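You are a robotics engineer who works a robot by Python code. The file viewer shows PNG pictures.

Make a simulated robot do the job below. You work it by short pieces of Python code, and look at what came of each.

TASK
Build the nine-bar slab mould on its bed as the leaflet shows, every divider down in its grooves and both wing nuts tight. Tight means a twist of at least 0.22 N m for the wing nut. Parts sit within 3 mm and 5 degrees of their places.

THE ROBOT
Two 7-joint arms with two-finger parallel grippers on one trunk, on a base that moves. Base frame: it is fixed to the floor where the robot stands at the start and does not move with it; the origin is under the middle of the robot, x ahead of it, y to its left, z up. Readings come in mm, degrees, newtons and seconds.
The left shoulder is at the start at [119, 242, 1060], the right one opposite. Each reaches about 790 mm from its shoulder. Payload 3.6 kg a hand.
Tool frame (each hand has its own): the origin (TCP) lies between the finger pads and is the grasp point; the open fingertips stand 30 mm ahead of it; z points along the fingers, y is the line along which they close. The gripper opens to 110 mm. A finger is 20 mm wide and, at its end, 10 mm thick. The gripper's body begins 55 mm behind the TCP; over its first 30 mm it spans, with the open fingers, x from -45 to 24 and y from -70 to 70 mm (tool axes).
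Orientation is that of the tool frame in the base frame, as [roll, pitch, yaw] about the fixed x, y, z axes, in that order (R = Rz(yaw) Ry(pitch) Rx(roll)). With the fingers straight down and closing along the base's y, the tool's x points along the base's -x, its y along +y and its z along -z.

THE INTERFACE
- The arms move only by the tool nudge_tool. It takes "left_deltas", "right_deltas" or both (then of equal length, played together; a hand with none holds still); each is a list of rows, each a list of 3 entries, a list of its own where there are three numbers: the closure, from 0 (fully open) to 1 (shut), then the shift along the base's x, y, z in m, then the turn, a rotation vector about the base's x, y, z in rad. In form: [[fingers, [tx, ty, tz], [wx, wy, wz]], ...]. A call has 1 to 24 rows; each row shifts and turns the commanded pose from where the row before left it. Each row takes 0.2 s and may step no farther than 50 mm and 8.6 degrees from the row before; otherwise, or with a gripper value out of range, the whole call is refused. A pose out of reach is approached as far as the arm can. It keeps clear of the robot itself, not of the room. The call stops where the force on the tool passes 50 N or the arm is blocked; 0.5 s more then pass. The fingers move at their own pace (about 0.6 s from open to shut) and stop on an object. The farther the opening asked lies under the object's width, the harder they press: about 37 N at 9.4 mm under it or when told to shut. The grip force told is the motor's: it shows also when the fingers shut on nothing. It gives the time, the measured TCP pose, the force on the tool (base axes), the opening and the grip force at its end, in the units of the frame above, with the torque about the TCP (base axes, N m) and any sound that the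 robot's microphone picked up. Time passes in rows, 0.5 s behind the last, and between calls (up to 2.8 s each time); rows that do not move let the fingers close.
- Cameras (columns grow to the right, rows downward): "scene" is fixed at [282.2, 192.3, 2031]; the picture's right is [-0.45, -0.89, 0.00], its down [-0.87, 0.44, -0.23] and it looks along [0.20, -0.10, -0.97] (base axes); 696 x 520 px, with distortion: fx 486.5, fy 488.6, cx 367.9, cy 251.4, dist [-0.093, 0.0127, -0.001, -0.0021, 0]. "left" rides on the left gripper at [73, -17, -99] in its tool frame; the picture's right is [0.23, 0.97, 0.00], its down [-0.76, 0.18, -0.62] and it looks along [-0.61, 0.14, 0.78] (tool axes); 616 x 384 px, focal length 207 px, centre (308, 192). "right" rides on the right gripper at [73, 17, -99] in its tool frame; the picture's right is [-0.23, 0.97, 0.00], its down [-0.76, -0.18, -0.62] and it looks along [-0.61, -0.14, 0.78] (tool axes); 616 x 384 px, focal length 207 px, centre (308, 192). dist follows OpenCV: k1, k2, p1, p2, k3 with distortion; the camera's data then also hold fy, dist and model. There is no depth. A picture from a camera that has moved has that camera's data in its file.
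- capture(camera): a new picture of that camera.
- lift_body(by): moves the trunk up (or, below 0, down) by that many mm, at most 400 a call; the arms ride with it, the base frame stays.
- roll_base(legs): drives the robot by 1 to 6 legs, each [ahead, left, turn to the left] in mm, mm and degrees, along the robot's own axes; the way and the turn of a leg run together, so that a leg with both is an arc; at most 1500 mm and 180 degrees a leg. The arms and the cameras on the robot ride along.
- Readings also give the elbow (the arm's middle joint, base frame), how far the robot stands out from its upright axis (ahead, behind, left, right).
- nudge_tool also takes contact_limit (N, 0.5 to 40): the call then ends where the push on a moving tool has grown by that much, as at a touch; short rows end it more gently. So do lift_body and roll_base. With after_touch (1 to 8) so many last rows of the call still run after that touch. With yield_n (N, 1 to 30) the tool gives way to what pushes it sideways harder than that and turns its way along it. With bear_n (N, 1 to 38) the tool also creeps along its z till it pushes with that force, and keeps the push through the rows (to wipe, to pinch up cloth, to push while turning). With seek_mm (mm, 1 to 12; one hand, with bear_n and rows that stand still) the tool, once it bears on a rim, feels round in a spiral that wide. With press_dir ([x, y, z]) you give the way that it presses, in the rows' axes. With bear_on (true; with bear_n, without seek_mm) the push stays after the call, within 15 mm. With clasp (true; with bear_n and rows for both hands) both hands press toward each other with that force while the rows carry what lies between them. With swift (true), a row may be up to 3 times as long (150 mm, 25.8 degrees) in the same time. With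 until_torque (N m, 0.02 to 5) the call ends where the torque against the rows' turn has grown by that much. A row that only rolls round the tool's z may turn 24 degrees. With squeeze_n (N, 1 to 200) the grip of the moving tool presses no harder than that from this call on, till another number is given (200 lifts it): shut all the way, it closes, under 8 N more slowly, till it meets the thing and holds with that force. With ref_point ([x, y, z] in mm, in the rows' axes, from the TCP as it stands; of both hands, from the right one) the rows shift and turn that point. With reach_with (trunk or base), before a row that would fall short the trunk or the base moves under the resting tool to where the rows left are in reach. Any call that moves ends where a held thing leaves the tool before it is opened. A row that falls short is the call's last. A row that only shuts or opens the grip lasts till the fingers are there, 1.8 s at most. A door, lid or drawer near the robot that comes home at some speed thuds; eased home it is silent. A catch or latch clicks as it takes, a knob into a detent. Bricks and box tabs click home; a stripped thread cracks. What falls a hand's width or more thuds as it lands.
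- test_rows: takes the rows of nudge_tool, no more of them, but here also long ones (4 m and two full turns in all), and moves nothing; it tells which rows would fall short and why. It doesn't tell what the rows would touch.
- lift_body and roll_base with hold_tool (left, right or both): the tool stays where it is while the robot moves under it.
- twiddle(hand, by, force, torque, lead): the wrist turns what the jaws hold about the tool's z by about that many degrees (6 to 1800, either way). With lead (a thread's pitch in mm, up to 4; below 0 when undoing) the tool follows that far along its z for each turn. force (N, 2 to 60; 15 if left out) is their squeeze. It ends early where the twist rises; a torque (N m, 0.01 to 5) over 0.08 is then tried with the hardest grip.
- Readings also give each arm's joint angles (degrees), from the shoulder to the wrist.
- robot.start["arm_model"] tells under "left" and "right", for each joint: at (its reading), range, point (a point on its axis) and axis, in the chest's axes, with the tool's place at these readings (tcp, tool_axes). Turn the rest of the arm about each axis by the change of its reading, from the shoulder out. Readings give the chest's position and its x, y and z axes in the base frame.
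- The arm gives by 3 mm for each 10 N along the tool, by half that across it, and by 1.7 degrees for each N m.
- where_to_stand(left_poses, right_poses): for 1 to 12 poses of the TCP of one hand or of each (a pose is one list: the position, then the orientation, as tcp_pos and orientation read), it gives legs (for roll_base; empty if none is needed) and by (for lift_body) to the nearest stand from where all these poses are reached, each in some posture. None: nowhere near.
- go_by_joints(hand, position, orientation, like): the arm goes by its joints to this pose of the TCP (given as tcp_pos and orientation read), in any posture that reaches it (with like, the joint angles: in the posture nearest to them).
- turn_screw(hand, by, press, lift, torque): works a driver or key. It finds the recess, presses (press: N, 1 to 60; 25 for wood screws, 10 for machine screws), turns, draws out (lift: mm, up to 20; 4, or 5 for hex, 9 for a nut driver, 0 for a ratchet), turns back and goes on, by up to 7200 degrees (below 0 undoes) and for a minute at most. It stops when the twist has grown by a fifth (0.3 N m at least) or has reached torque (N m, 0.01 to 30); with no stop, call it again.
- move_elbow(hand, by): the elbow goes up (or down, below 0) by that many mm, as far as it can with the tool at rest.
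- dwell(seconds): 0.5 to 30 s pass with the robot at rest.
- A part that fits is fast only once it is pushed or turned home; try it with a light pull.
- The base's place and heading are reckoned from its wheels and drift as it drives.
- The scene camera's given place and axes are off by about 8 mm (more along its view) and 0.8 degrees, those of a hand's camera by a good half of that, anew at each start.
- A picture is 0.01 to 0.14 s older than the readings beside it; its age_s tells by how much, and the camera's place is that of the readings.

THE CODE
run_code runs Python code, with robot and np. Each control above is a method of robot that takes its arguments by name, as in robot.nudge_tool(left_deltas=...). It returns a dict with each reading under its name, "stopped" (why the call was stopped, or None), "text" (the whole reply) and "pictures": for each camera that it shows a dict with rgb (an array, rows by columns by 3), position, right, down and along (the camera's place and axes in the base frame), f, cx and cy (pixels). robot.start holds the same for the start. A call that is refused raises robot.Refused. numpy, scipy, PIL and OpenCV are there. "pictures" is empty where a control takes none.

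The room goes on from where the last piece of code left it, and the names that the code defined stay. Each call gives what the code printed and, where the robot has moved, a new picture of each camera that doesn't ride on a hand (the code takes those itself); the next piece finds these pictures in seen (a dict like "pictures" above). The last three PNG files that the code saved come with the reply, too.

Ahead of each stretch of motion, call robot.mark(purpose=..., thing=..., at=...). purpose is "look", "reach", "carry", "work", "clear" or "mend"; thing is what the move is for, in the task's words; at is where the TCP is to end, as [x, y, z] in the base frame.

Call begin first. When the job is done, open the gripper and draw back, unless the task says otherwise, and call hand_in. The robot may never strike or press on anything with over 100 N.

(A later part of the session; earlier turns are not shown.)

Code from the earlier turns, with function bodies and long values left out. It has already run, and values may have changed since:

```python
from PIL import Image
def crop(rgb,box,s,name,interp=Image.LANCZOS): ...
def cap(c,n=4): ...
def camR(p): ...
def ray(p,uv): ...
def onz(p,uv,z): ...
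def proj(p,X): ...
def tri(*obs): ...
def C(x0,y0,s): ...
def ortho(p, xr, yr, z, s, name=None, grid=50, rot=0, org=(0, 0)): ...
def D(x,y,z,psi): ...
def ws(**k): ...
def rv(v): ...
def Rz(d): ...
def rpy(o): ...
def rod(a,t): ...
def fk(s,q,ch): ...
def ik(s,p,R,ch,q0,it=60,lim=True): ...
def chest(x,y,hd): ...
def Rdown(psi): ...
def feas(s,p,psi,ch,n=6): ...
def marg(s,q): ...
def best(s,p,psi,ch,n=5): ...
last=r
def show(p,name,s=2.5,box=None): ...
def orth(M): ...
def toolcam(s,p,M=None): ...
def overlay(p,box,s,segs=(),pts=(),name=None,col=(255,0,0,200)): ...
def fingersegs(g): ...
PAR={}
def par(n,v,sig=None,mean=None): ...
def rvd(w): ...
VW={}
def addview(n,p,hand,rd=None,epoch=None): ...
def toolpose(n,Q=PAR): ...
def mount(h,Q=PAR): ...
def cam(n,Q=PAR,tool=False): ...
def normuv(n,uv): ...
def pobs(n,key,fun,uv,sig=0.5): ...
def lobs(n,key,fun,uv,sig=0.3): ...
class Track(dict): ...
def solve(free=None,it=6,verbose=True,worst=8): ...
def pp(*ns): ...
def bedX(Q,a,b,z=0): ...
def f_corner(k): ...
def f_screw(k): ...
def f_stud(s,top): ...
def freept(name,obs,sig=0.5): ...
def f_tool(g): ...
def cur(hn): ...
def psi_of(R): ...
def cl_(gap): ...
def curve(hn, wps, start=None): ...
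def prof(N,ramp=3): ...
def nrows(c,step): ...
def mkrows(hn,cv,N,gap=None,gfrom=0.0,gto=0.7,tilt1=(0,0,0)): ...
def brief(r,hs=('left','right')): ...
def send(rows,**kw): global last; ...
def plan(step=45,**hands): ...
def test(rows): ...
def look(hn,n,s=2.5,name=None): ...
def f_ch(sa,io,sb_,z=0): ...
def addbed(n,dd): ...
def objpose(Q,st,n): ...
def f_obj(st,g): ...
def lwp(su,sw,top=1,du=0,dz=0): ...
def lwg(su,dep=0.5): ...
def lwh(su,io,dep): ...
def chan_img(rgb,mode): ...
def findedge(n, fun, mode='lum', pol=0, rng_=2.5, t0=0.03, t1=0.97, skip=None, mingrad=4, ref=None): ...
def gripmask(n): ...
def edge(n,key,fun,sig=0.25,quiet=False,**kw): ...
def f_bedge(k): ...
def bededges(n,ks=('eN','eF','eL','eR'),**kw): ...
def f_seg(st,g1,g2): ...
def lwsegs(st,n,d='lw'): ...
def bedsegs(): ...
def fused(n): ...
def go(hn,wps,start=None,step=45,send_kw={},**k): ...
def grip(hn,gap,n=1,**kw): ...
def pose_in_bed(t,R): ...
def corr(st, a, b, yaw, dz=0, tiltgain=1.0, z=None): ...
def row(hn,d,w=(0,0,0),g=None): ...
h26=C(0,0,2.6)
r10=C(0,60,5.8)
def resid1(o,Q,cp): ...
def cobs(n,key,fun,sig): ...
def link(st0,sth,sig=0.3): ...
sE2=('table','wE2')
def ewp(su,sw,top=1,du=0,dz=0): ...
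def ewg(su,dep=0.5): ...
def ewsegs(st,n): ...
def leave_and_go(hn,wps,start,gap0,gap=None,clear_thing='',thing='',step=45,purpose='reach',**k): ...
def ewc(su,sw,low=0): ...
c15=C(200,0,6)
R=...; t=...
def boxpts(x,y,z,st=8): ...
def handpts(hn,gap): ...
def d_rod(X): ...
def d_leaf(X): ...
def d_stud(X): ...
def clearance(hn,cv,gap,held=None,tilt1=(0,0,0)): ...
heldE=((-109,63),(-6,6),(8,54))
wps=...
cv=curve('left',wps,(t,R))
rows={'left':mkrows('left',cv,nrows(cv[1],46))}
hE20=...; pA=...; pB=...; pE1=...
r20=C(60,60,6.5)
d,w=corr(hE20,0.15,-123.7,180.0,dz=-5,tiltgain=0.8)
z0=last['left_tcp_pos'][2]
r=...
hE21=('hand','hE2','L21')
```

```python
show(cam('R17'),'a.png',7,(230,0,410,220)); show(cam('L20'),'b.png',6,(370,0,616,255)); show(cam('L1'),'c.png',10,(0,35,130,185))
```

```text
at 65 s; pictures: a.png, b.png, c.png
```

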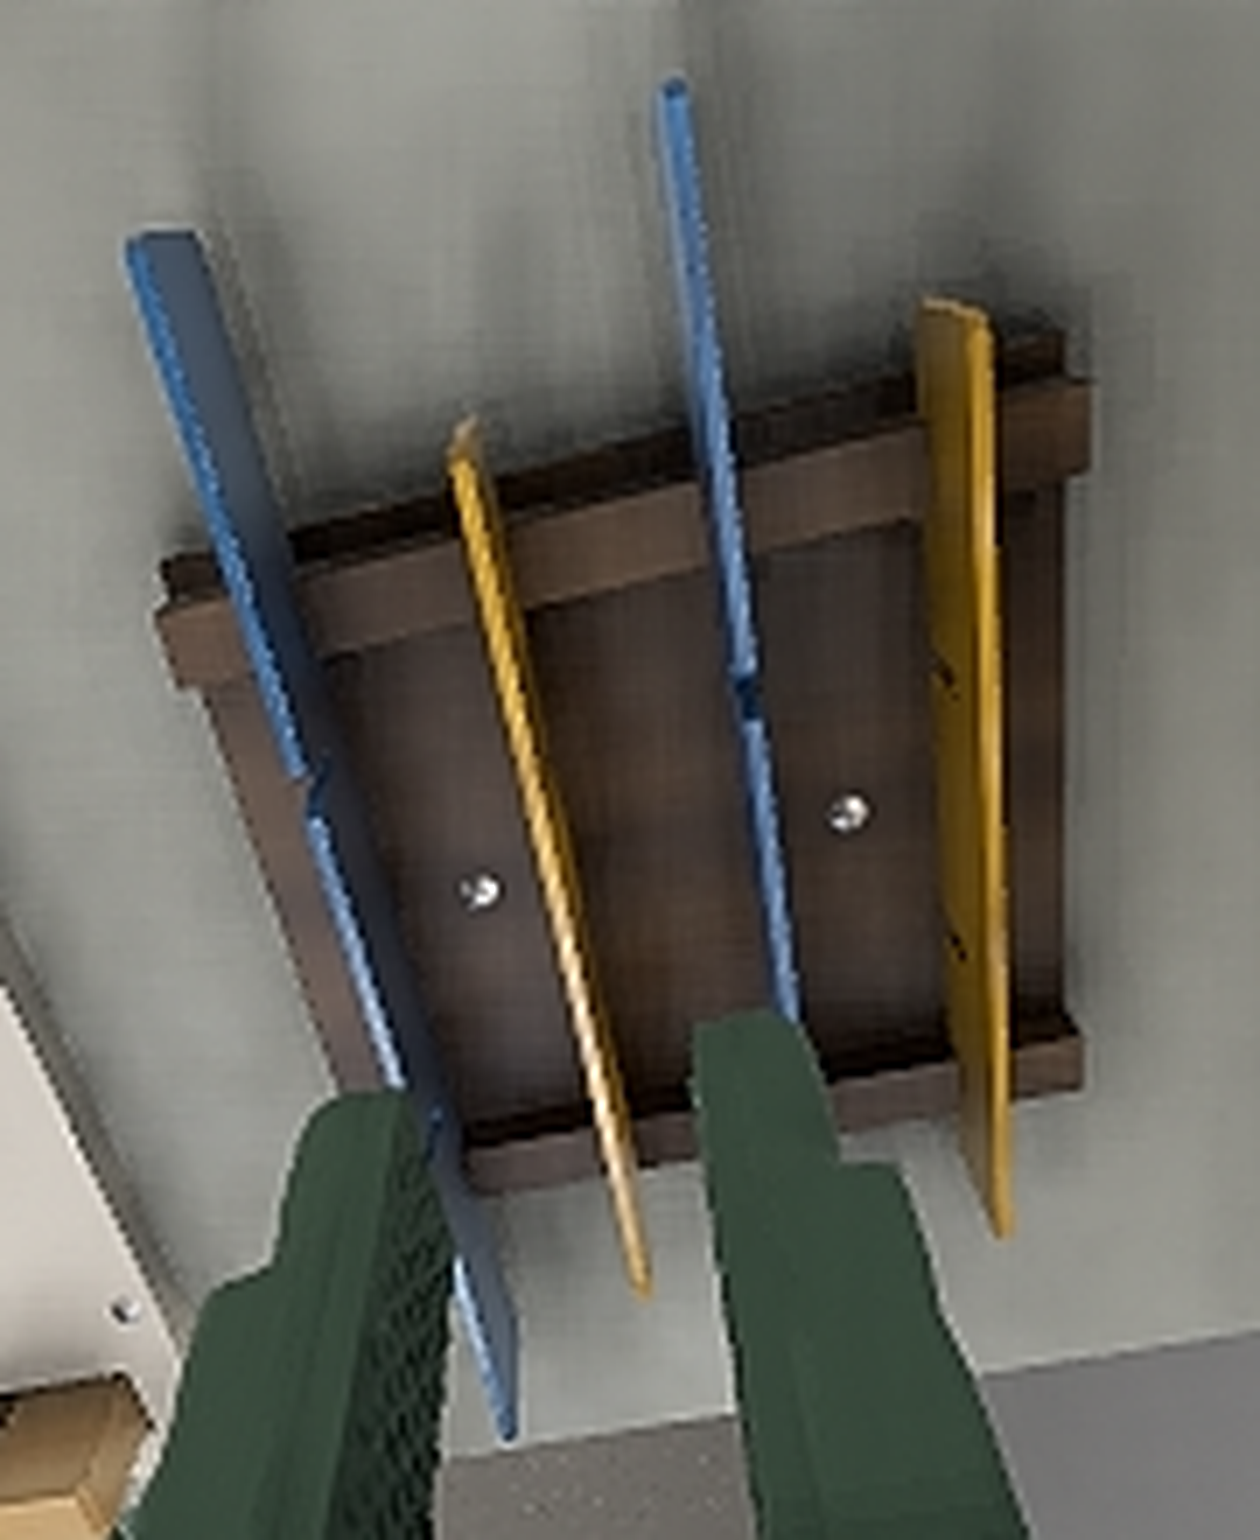

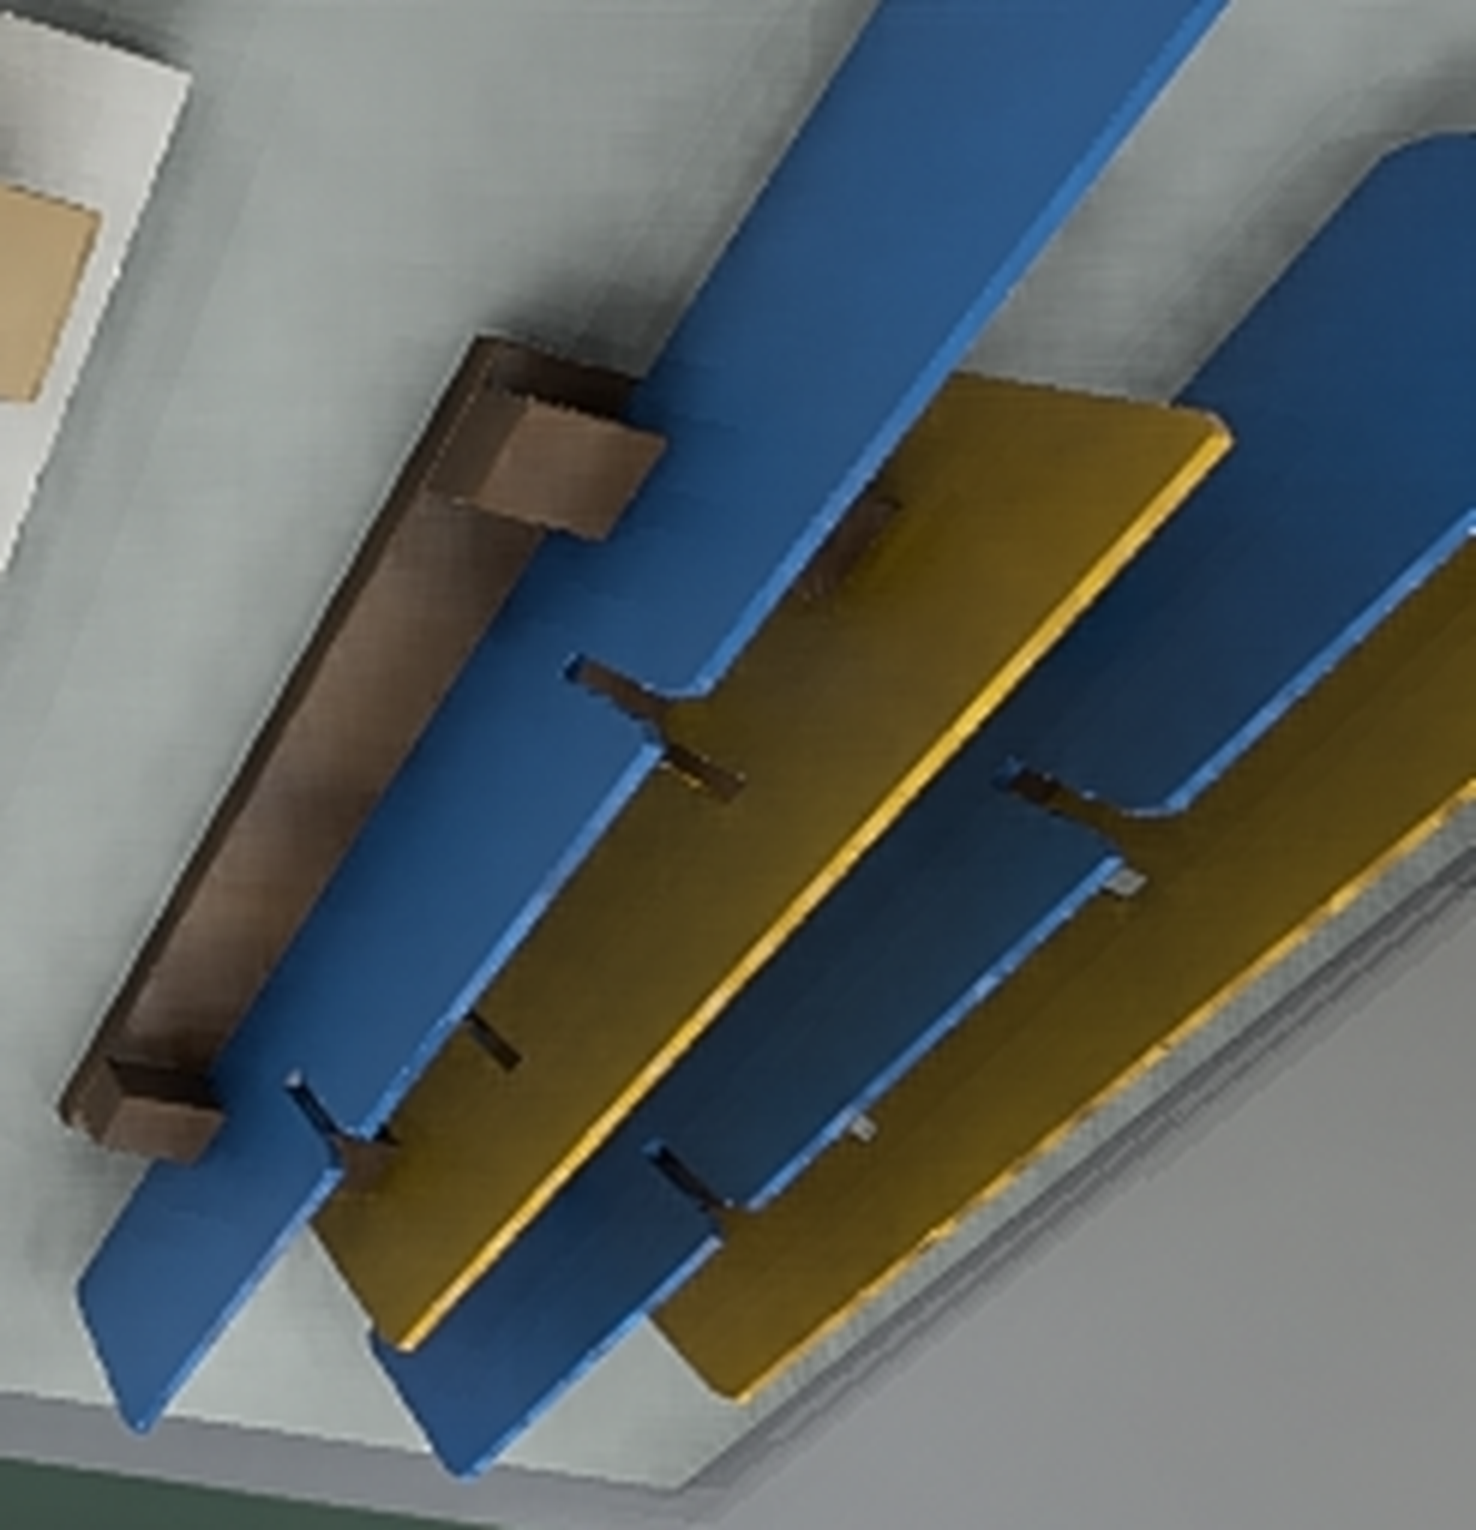

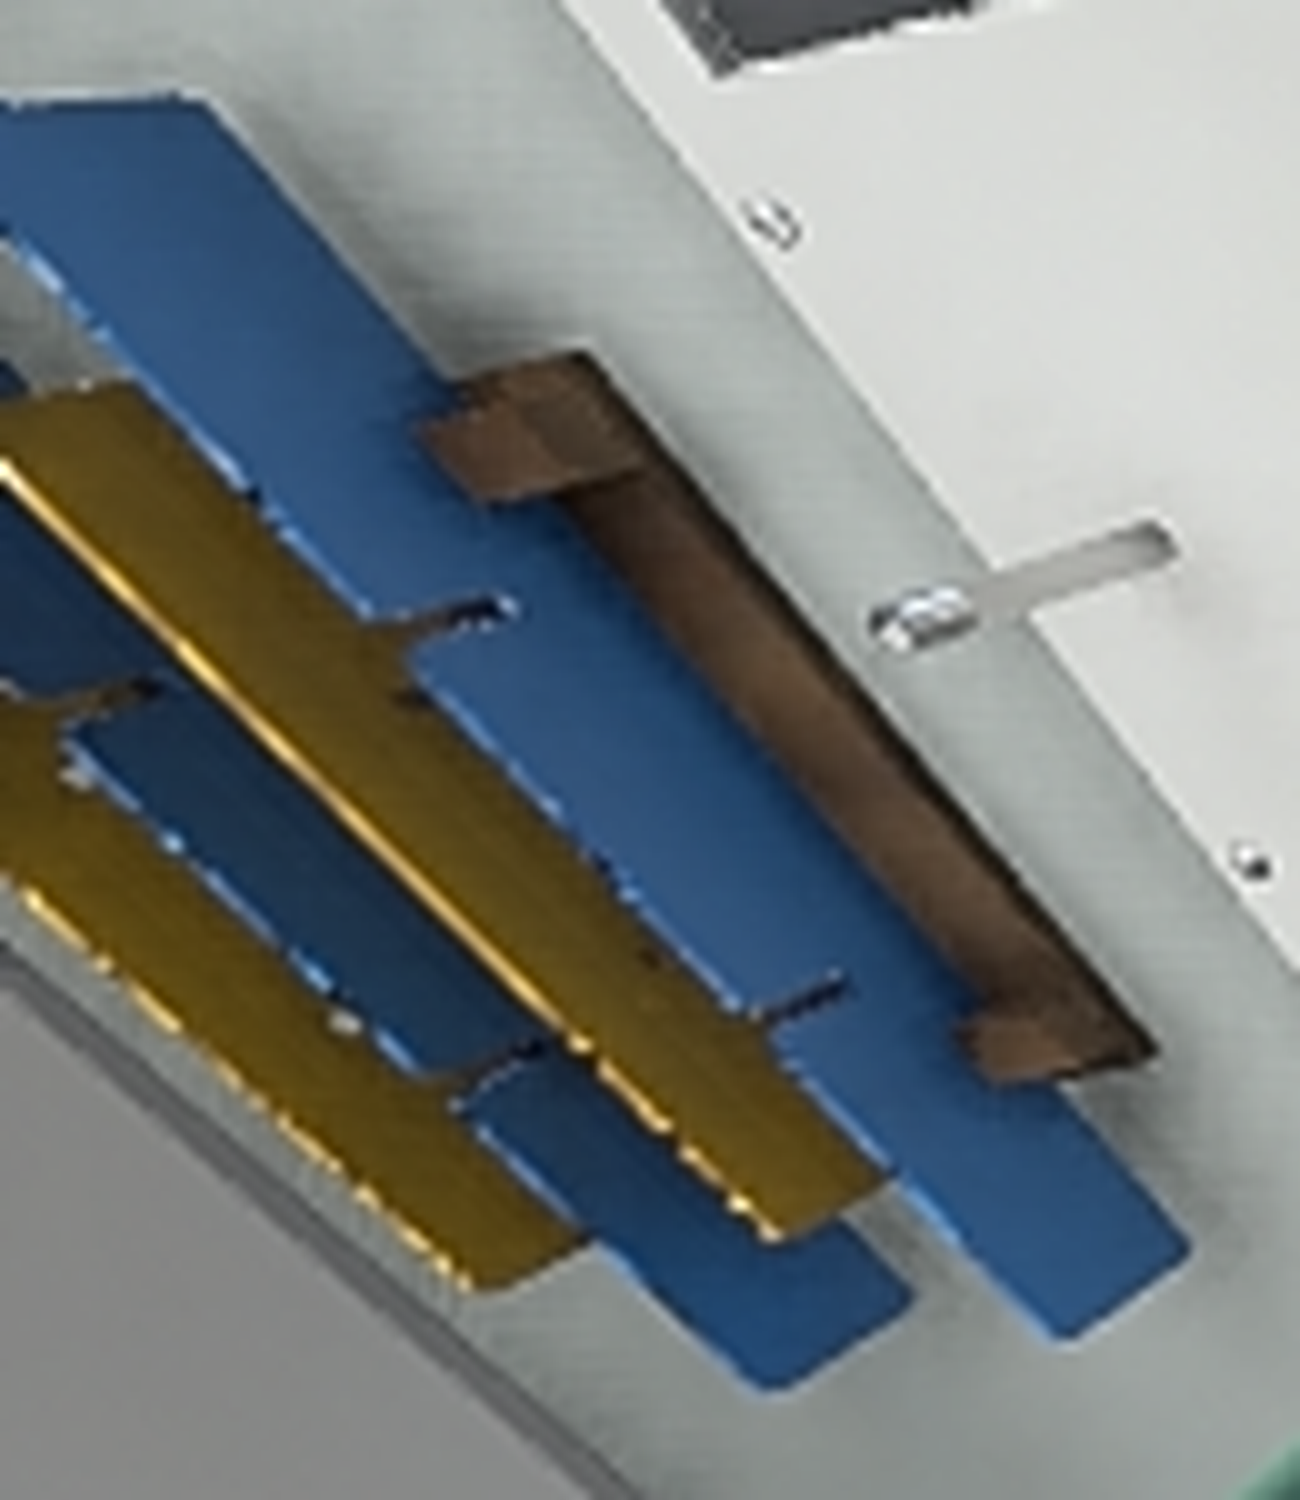

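```python
par('bl',[121.5,1.5,44,39.4,22],[2,0.3,3,0.5,3]); par('ye',[85,1.5,44,27.5,22],[2,0.3,3,0.5,3]); par('dch',[2.5],[0.7])
def dp(d,su,top=1,sw=0): return lambda Q:(su*(Q[d][0]-0.7*Q['dch'][0]),sw*Q[d][1],Q[d][2]*top+(0.3 if top==0 else -0.3)*Q['dch'][0])
def de(d,su,top=1,sw=0): return lambda Q:(su*Q[d][0],sw*Q[d][1],Q[d][2]*top)
def ds(d,su,bottom=0): return lambda Q:(su*Q[d][3],0,(Q[d][2]-bottom*Q[d][4]) if d=='bl' else Q[d][4]*bottom)
def dsegs(d,st,n):
    f=lambda *g:f_obj(st,lambda Q:[x(Q) for x in g])(PAR,n); o=[]
    for sw in (-1,1):
        for top in (0,1): o.append(f(de(d,-1,top,sw),de(d,1,top,sw)))
        for su in (-1,1): o.append(f(de(d,su,0,sw),de(d,su,1,sw)))
    for su in (-1,1): o.append(f(ds(d,su,0),ds(d,su,1)))
    return o
RK={}
for i,nm in enumerate(('b1','y1','b2','y2')):
    par('r_'+nm,[8,-248-38*i,-8,0,0,0],[30,30,8,1,1.5,0.2]); RK[nm]=('bed','r_'+nm)
a17=C(230,0,7); b20=C(370,0,6); c1=C(0,35,10)
L_={'R17':(a17,[('b1',dp('bl',1),(135,245)),('b1',ds('bl',1),(312,797)),('b1',dp('bl',-1),(509,1437)),('y1',dp('ye',1),(460,460)),('y1',dp('ye',-1),(642,1297)),('b2',dp('bl',1),(675,95)),('b2',ds('bl',1),(747,697)),('y2',dp('ye',1),(980,320)),('y2',dp('ye',-1),(1003,1238))]),
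'L20':(b20,[('b1',ds('bl',1),(688,720)),('b1',ds('bl',1,1),(573,668)),('b1',ds('bl',-1),(357,1152)),('b1',ds('bl',-1,1),(294,1081)),('b1',dp('bl',-1),(143,1432)),('b1',dp('bl',-1,0),(78,1298)),('y1',dp('ye',1),(1226,435)),('y1',dp('ye',-1),(405,1350)),('y1',ds('ye',1,1),(735,790)),('y1',ds('ye',-1,1),(514,1062)),('b2',ds('bl',1),(1150,838)),('b2',ds('bl',1,1),(1008,770)),('b2',ds('bl',-1),(737,1222)),('b2',ds('bl',-1,1),(654,1148)),('b2',dp('bl',-1),(466,1478)),('y2',dp('ye',-1),(738,1400))]),
'L1':(c1,[('b1',ds('bl',-1),(390,633)),('b1',ds('bl',-1,1),(510,607)),('b1',ds('bl',1),(760,1028)),('b1',ds('bl',1,1),(843,980)),('b1',dp('bl',1),(1063,1342)),('b1',dp('bl',1,0),(1192,1248)),('b1',dp('bl',-1,0),(205,95)),('y1',dp('ye',1),(773,1242)),('b2',dp('bl',1),(772,1392)),('b2',ds('bl',-1),(45,718)),('b2',ds('bl',1),(440,1090)),('y2',dp('ye',1),(480,1290))])}
for n,(c,lst) in L_.items():
    for i,(nm,g,uv) in enumerate(lst): pobs(n,'rk%s_%d'%(nm,i),f_obj(RK[nm],g),c(*uv),0.8)
par('rackz',[-8],[8])
for nm in RK: cobs('R17','rz'+nm,lambda Q,n,nm=nm:Q['r_'+nm][2]-Q['rackz'][0],0.2)
solve(worst=6,it=10); pp('bl','ye','dch',*['r_'+k for k in RK])
def racksegs(n,ks=RK): return sum([dsegs('bl' if k[0]=='b' else 'ye',RK[k],n) for k in ks],[])
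overlay(cam('R17'),(230,0,410,220),7,racksegs('R17'),name='a.png'); overlay(cam('L20'),(370,0,616,255),6,racksegs('L20'),name='b.png')
```

```text
n 956 rms z 0.56
   ('L1', 'tip2') [-0.86, -2.04]
   ('L15', 'Ag1') [0.17, 1.45]
   ('L15', 'bR') [-0.99, -1.31]
   ('L15', 'E1g1') [-2.55, -0.05]
   ('R11', 'cFR') [-0.78, 0.15]
   ('R10', 'cFR') [-0.78, 0.32]
bl [121.36, 1.5, 44.54, 39.42, 23.17] +- [0.59, 0.3, 1.03, 0.22, 0.65]
ye [85.27, 1.5, 45.0, 27.55, 20.35] +- [0.59, 0.3, 1.18, 0.37, 1.38]
dch [2.59] +- [0.64]
r_b1 [25.25, -264.09, -8.87, -0.07, 1.74, 0.06] +- [0.3, 0.81, 1.06, 0.24, 1.07, 0.17]
r_y1 [25.25, -304.45, -8.86, -0.08, 0.43, 0.01] +- [0.41, 1.23, 1.07, 0.34, 1.41, 0.19]
r_b2 [25.39, -344.43, -8.85, 0.02, 0.32, -0.02] +- [0.35, 1.15, 1.07, 0.32, 1.33, 0.18]
r_y2 [25.86, -384.53, -8.87, -0.27, 0.05, 0.01] +- [0.63, 1.38, 1.08, 0.39, 1.5, 0.19]
at 65 s; pictures: a.png, b.png
```

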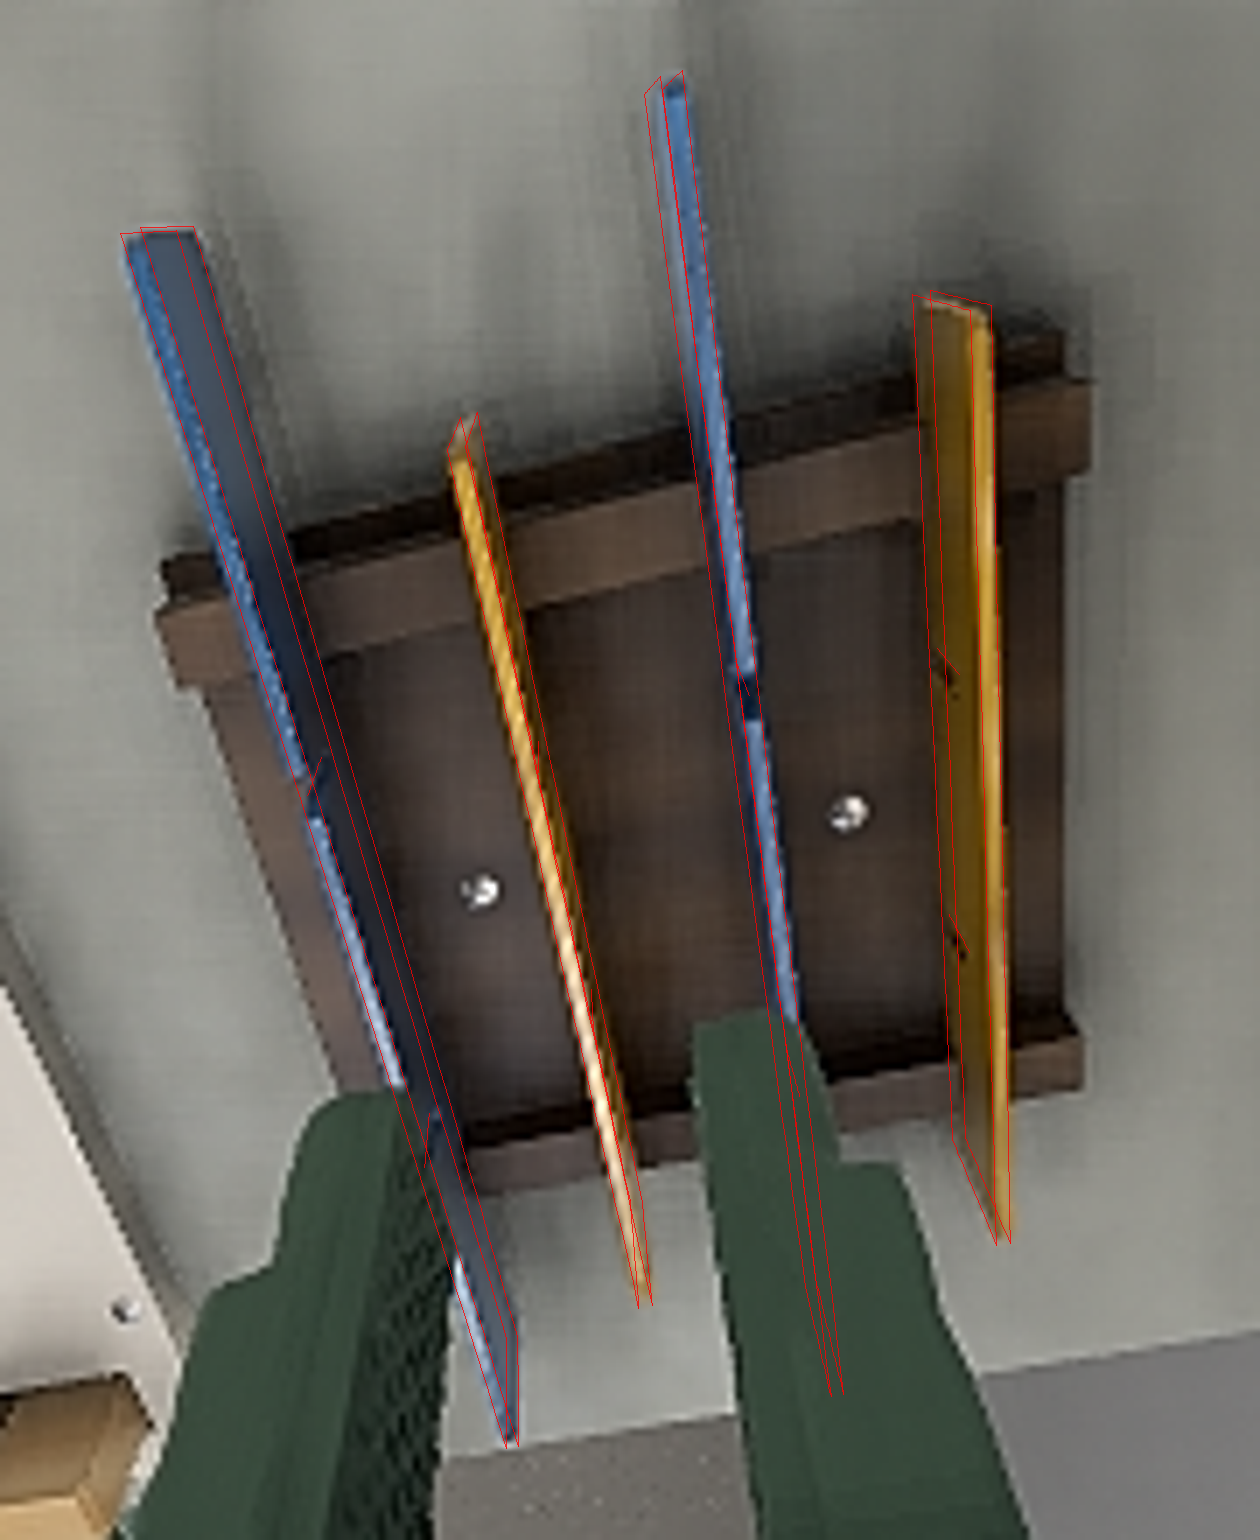

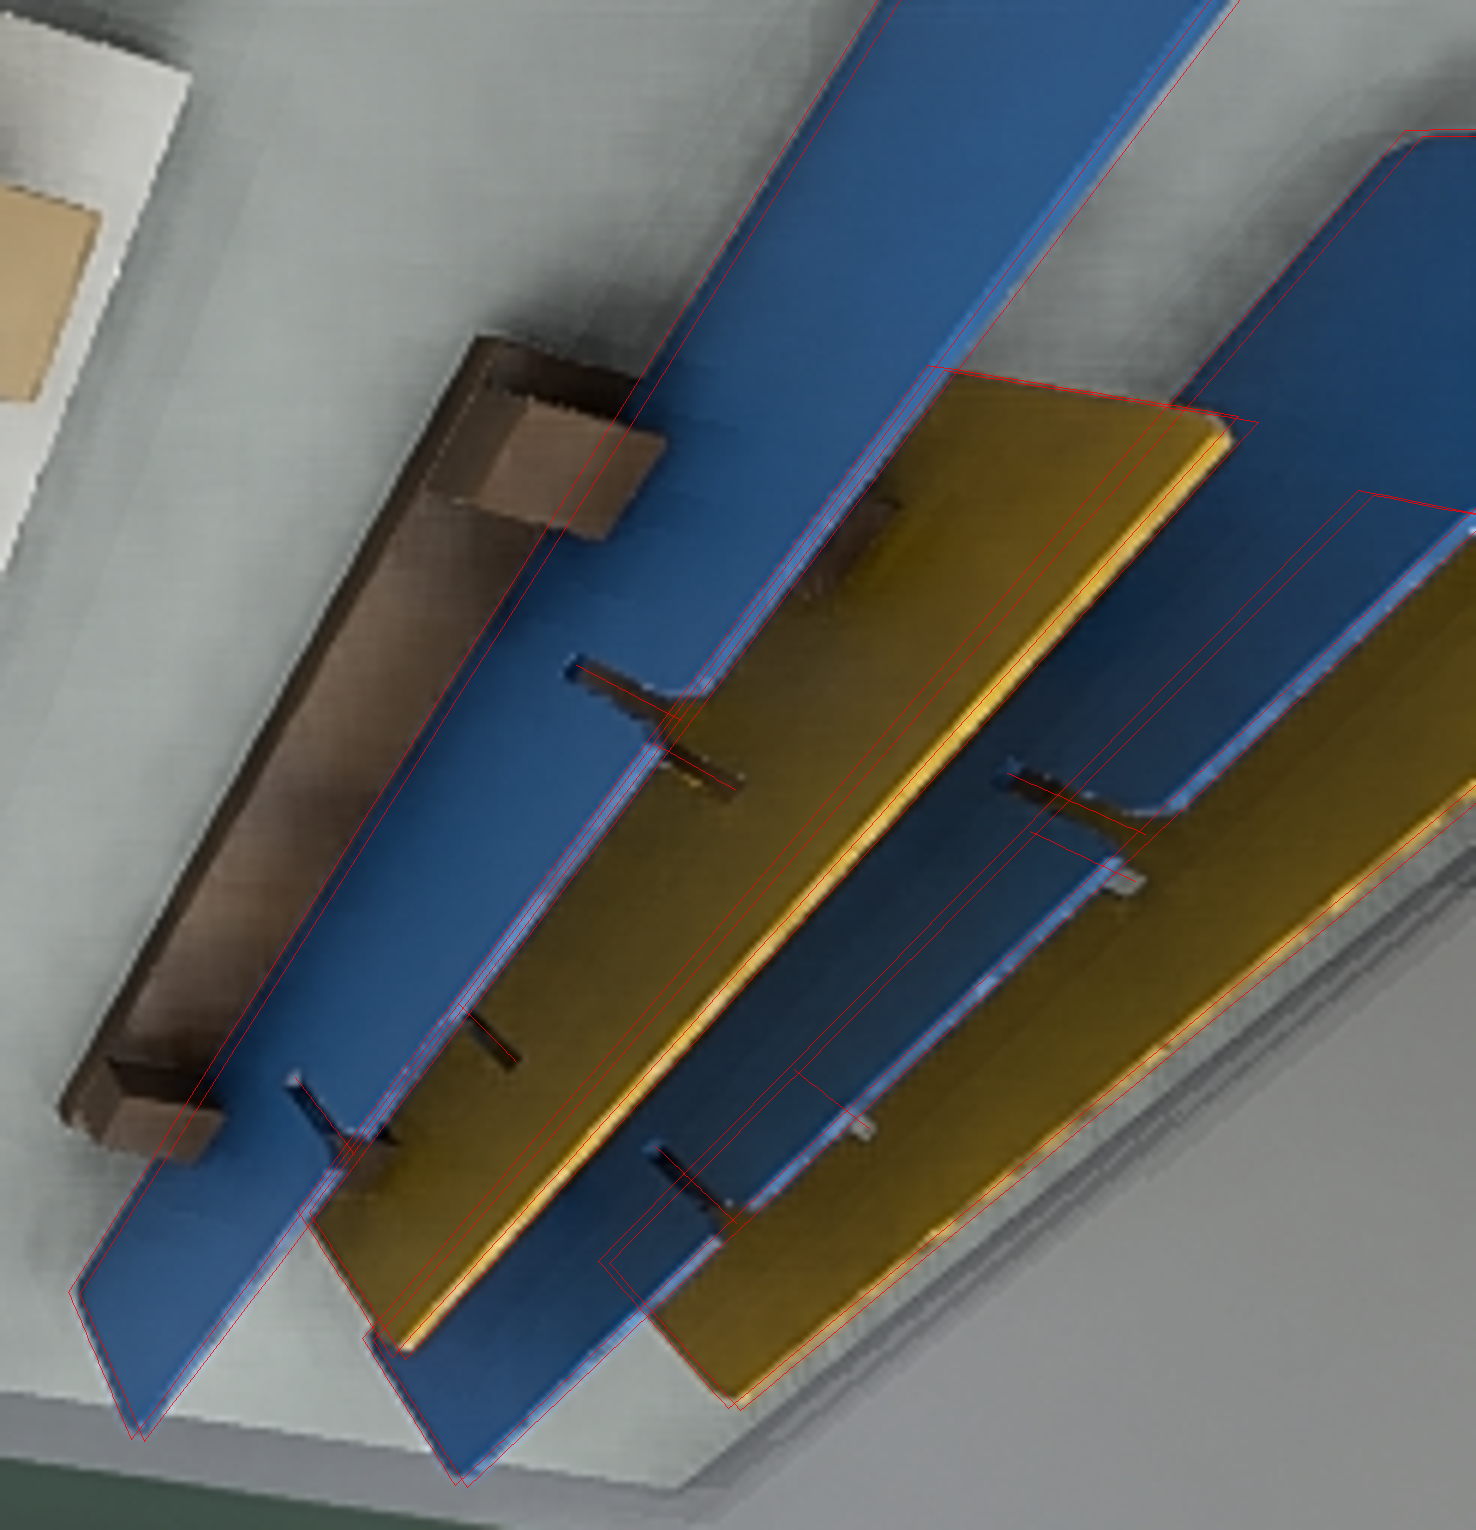

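```python
print('comb',tri((cam('L20'),b20(528,398)),(cam('R17'),a17(155,610))))
def vcam(hn,p,psi):
    mt,mR=mount(hn); R=Rdown(psi); Rc=R@mR
    return dict(rgb=VW['L1' if hn=='left' else 'R1']['rgb'],position=np.array(p,float)+R@mt,right=Rc[:,0],down=Rc[:,1],along=Rc[:,2],f=206.9,cx=308.,cy=192.)
pE2=('bed','pE2'); par('pE2',[0,-123.7,0,180,0,0],[0.7,0.7,0.3,0.4,0.6,0.1])
def allsegs(n): return lwsegs(pA,n)+lwsegs(pB,n)+ewsegs(pE1,n)+ewsegs(pE2,n)
ims=[]
for p,psi in (((610,-10,990),83),((620,0,1000),50),((610,10,1000),-7),((600,-20,980),105)):
    ims.append(np.array(overlay(vcam('left',p,psi),(0,0,616,384),1.3,allsegs(None))))
Image.fromarray(np.vstack([np.hstack(ims[:2]),np.hstack(ims[2:])])).save('a.png')
ortho(cam('S5'),(430,670),(-20,170),815,5,'b.png',grid=20).size
```

```text
comb (array([ 590.5, -506.3,  821.7]), array([0.1, 0.1]))
at 65 s; pictures: a.png, b.png
```

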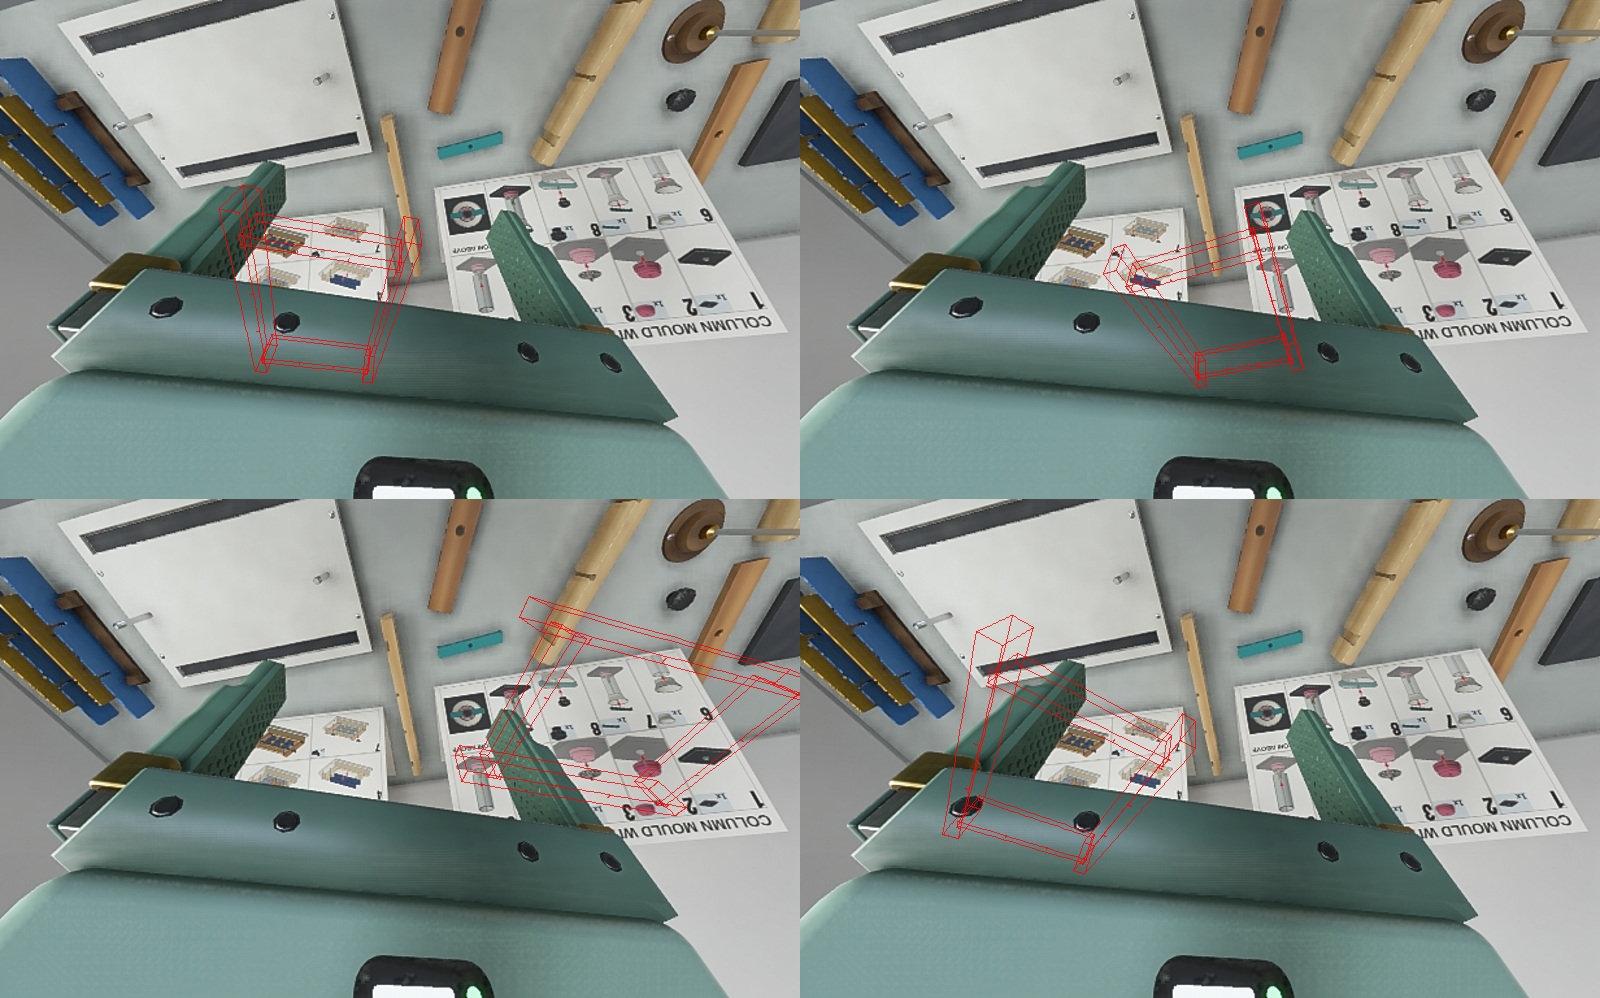

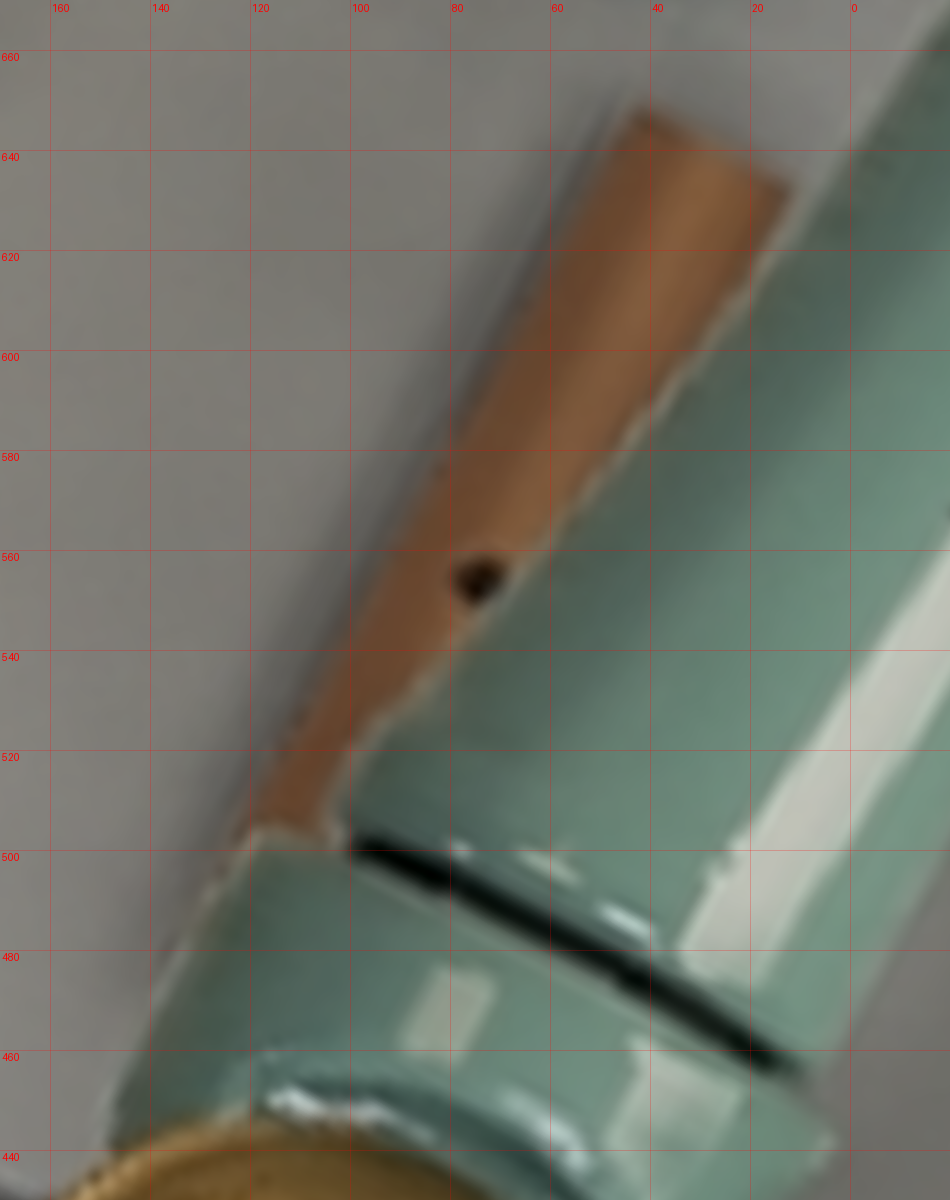

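```python
def dtarget(nm,u,depth=19):
    t,R=objpose(PAR,RK[nm],None); H=PAR['bl' if nm[0]=='b' else 'ye'][2]
    g=t+R@[u,0,H-10]; g[2]=t[2]+H+30-depth; return g,psi_of(R)
g,yb=dtarget('b1',55); print(g,yb)
robot.mark(purpose='clear',thing='second end wall',at=[533,-382,915])
r=send({'left':[row('left',[0,0,0],g=28)]})
t0,R0_=cur('left')
cvl=curve('left',[(t0[0],t0[1],915,-7),(550,-330,960,-7),(600,-100,990,-9),(608,15,990,-10)]); cvr=curve('right',[(g[0]-4,g[1]-8,975,yb),(g[0],g[1],918,yb)],toolpose('R21'))
clearance('left',cvl,28); clearance('right',cvr,22)
N=nrows(cvl[1],45); rows={'left':mkrows('left',cvl,N,gap=56,gfrom=0.4,gto=0.9),'right':[row('right',[0,0,0])]*4+mkrows('right',cvr,N-4,gap=22)}
r=test(rows)
if 'every row' in r['text']:
    robot.mark(purpose='reach',thing='blue divider',at=[round(g[0]),round(g[1]),918])
    r=send(rows); look('left','L22'); look('right','R22')
    overlay(cam('L22'),(200,0,616,280),3.7,allsegs('L22'),name='a.png'); overlay(cam('R22'),(0,0,616,300),2.6,racksegs('R22')+allsegs('R22'),name='b.png'); show(cam('R22'),'c.png',6,(220,20,420,260))
```

```text
[ 573.6 -529.1  865.7] -7.240658830267296
t 65.2 stopped: None
left [532.7, -382.1, 873.0] [-180.0, 0.0, -7.0] F [-0.4, 0.3, -1.1] T [0.0, -0.03, 0.02] gap 28.1 0.0 
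     q [101.9, -9.8, -82.9, 65.5, -136.5, 117.2, 59.1] elb [583.0, -96.5, 1039.2]
  | left joints allow a turn about the tool's z of: [240.0, -120.0]
chest [223.4, -72.7, 1063.7] [137.4, -20.9, -30.5]
{'rod': (291, [608.0, 11.0, 990.0, -10.0]), 'leaf': (168, [533.0, -382.0, 873.0, -7.0]), 'stud': (5, [533.0, -382.0, 873.0, -7.0])}
{'rod': (825, [574.0, -529.0, 919.0, -7.0]), 'leaf': (138, [574.0, -529.0, 919.0, -7.0]), 'stud': (106, [574.0, -529.0, 919.0, -7.0])}
14 rows: every row is in reach
t 68.5 stopped: None
left [608.4, 13.2, 990.4] [-179.8, 0.0, -10.1] F [0.0, -0.4, 0.9] T [0.02, -0.03, -0.01] gap 56.1 0.0 
     q [115.5, 66.5, -72.9, 132.4, -119.6, 134.6, 39.7] elb [627.6, 289.7, 1091.4]
right [574.8, -530.4, 919.2] [-179.8, 0.2, -7.1] F [0.2, -0.3, -0.2] T [0.01, -0.01, 0.0] gap 22.1 0.0 
     q [107.9, 31.2, -83.2, 71.7, -132.4, 121.2, -24.6] elb [289.2, -550.5, 1070.4]
  | left joints allow a turn about the tool's z of: [210.0, -150.0]
  | right joints allow a turn about the tool's z of: [210.0, -150.0]
chest [223.4, -72.4, 1063.9] [137.4, -20.9, -30.5]
at 68 s; pictures: scene, a.png, b.png, c.png
```

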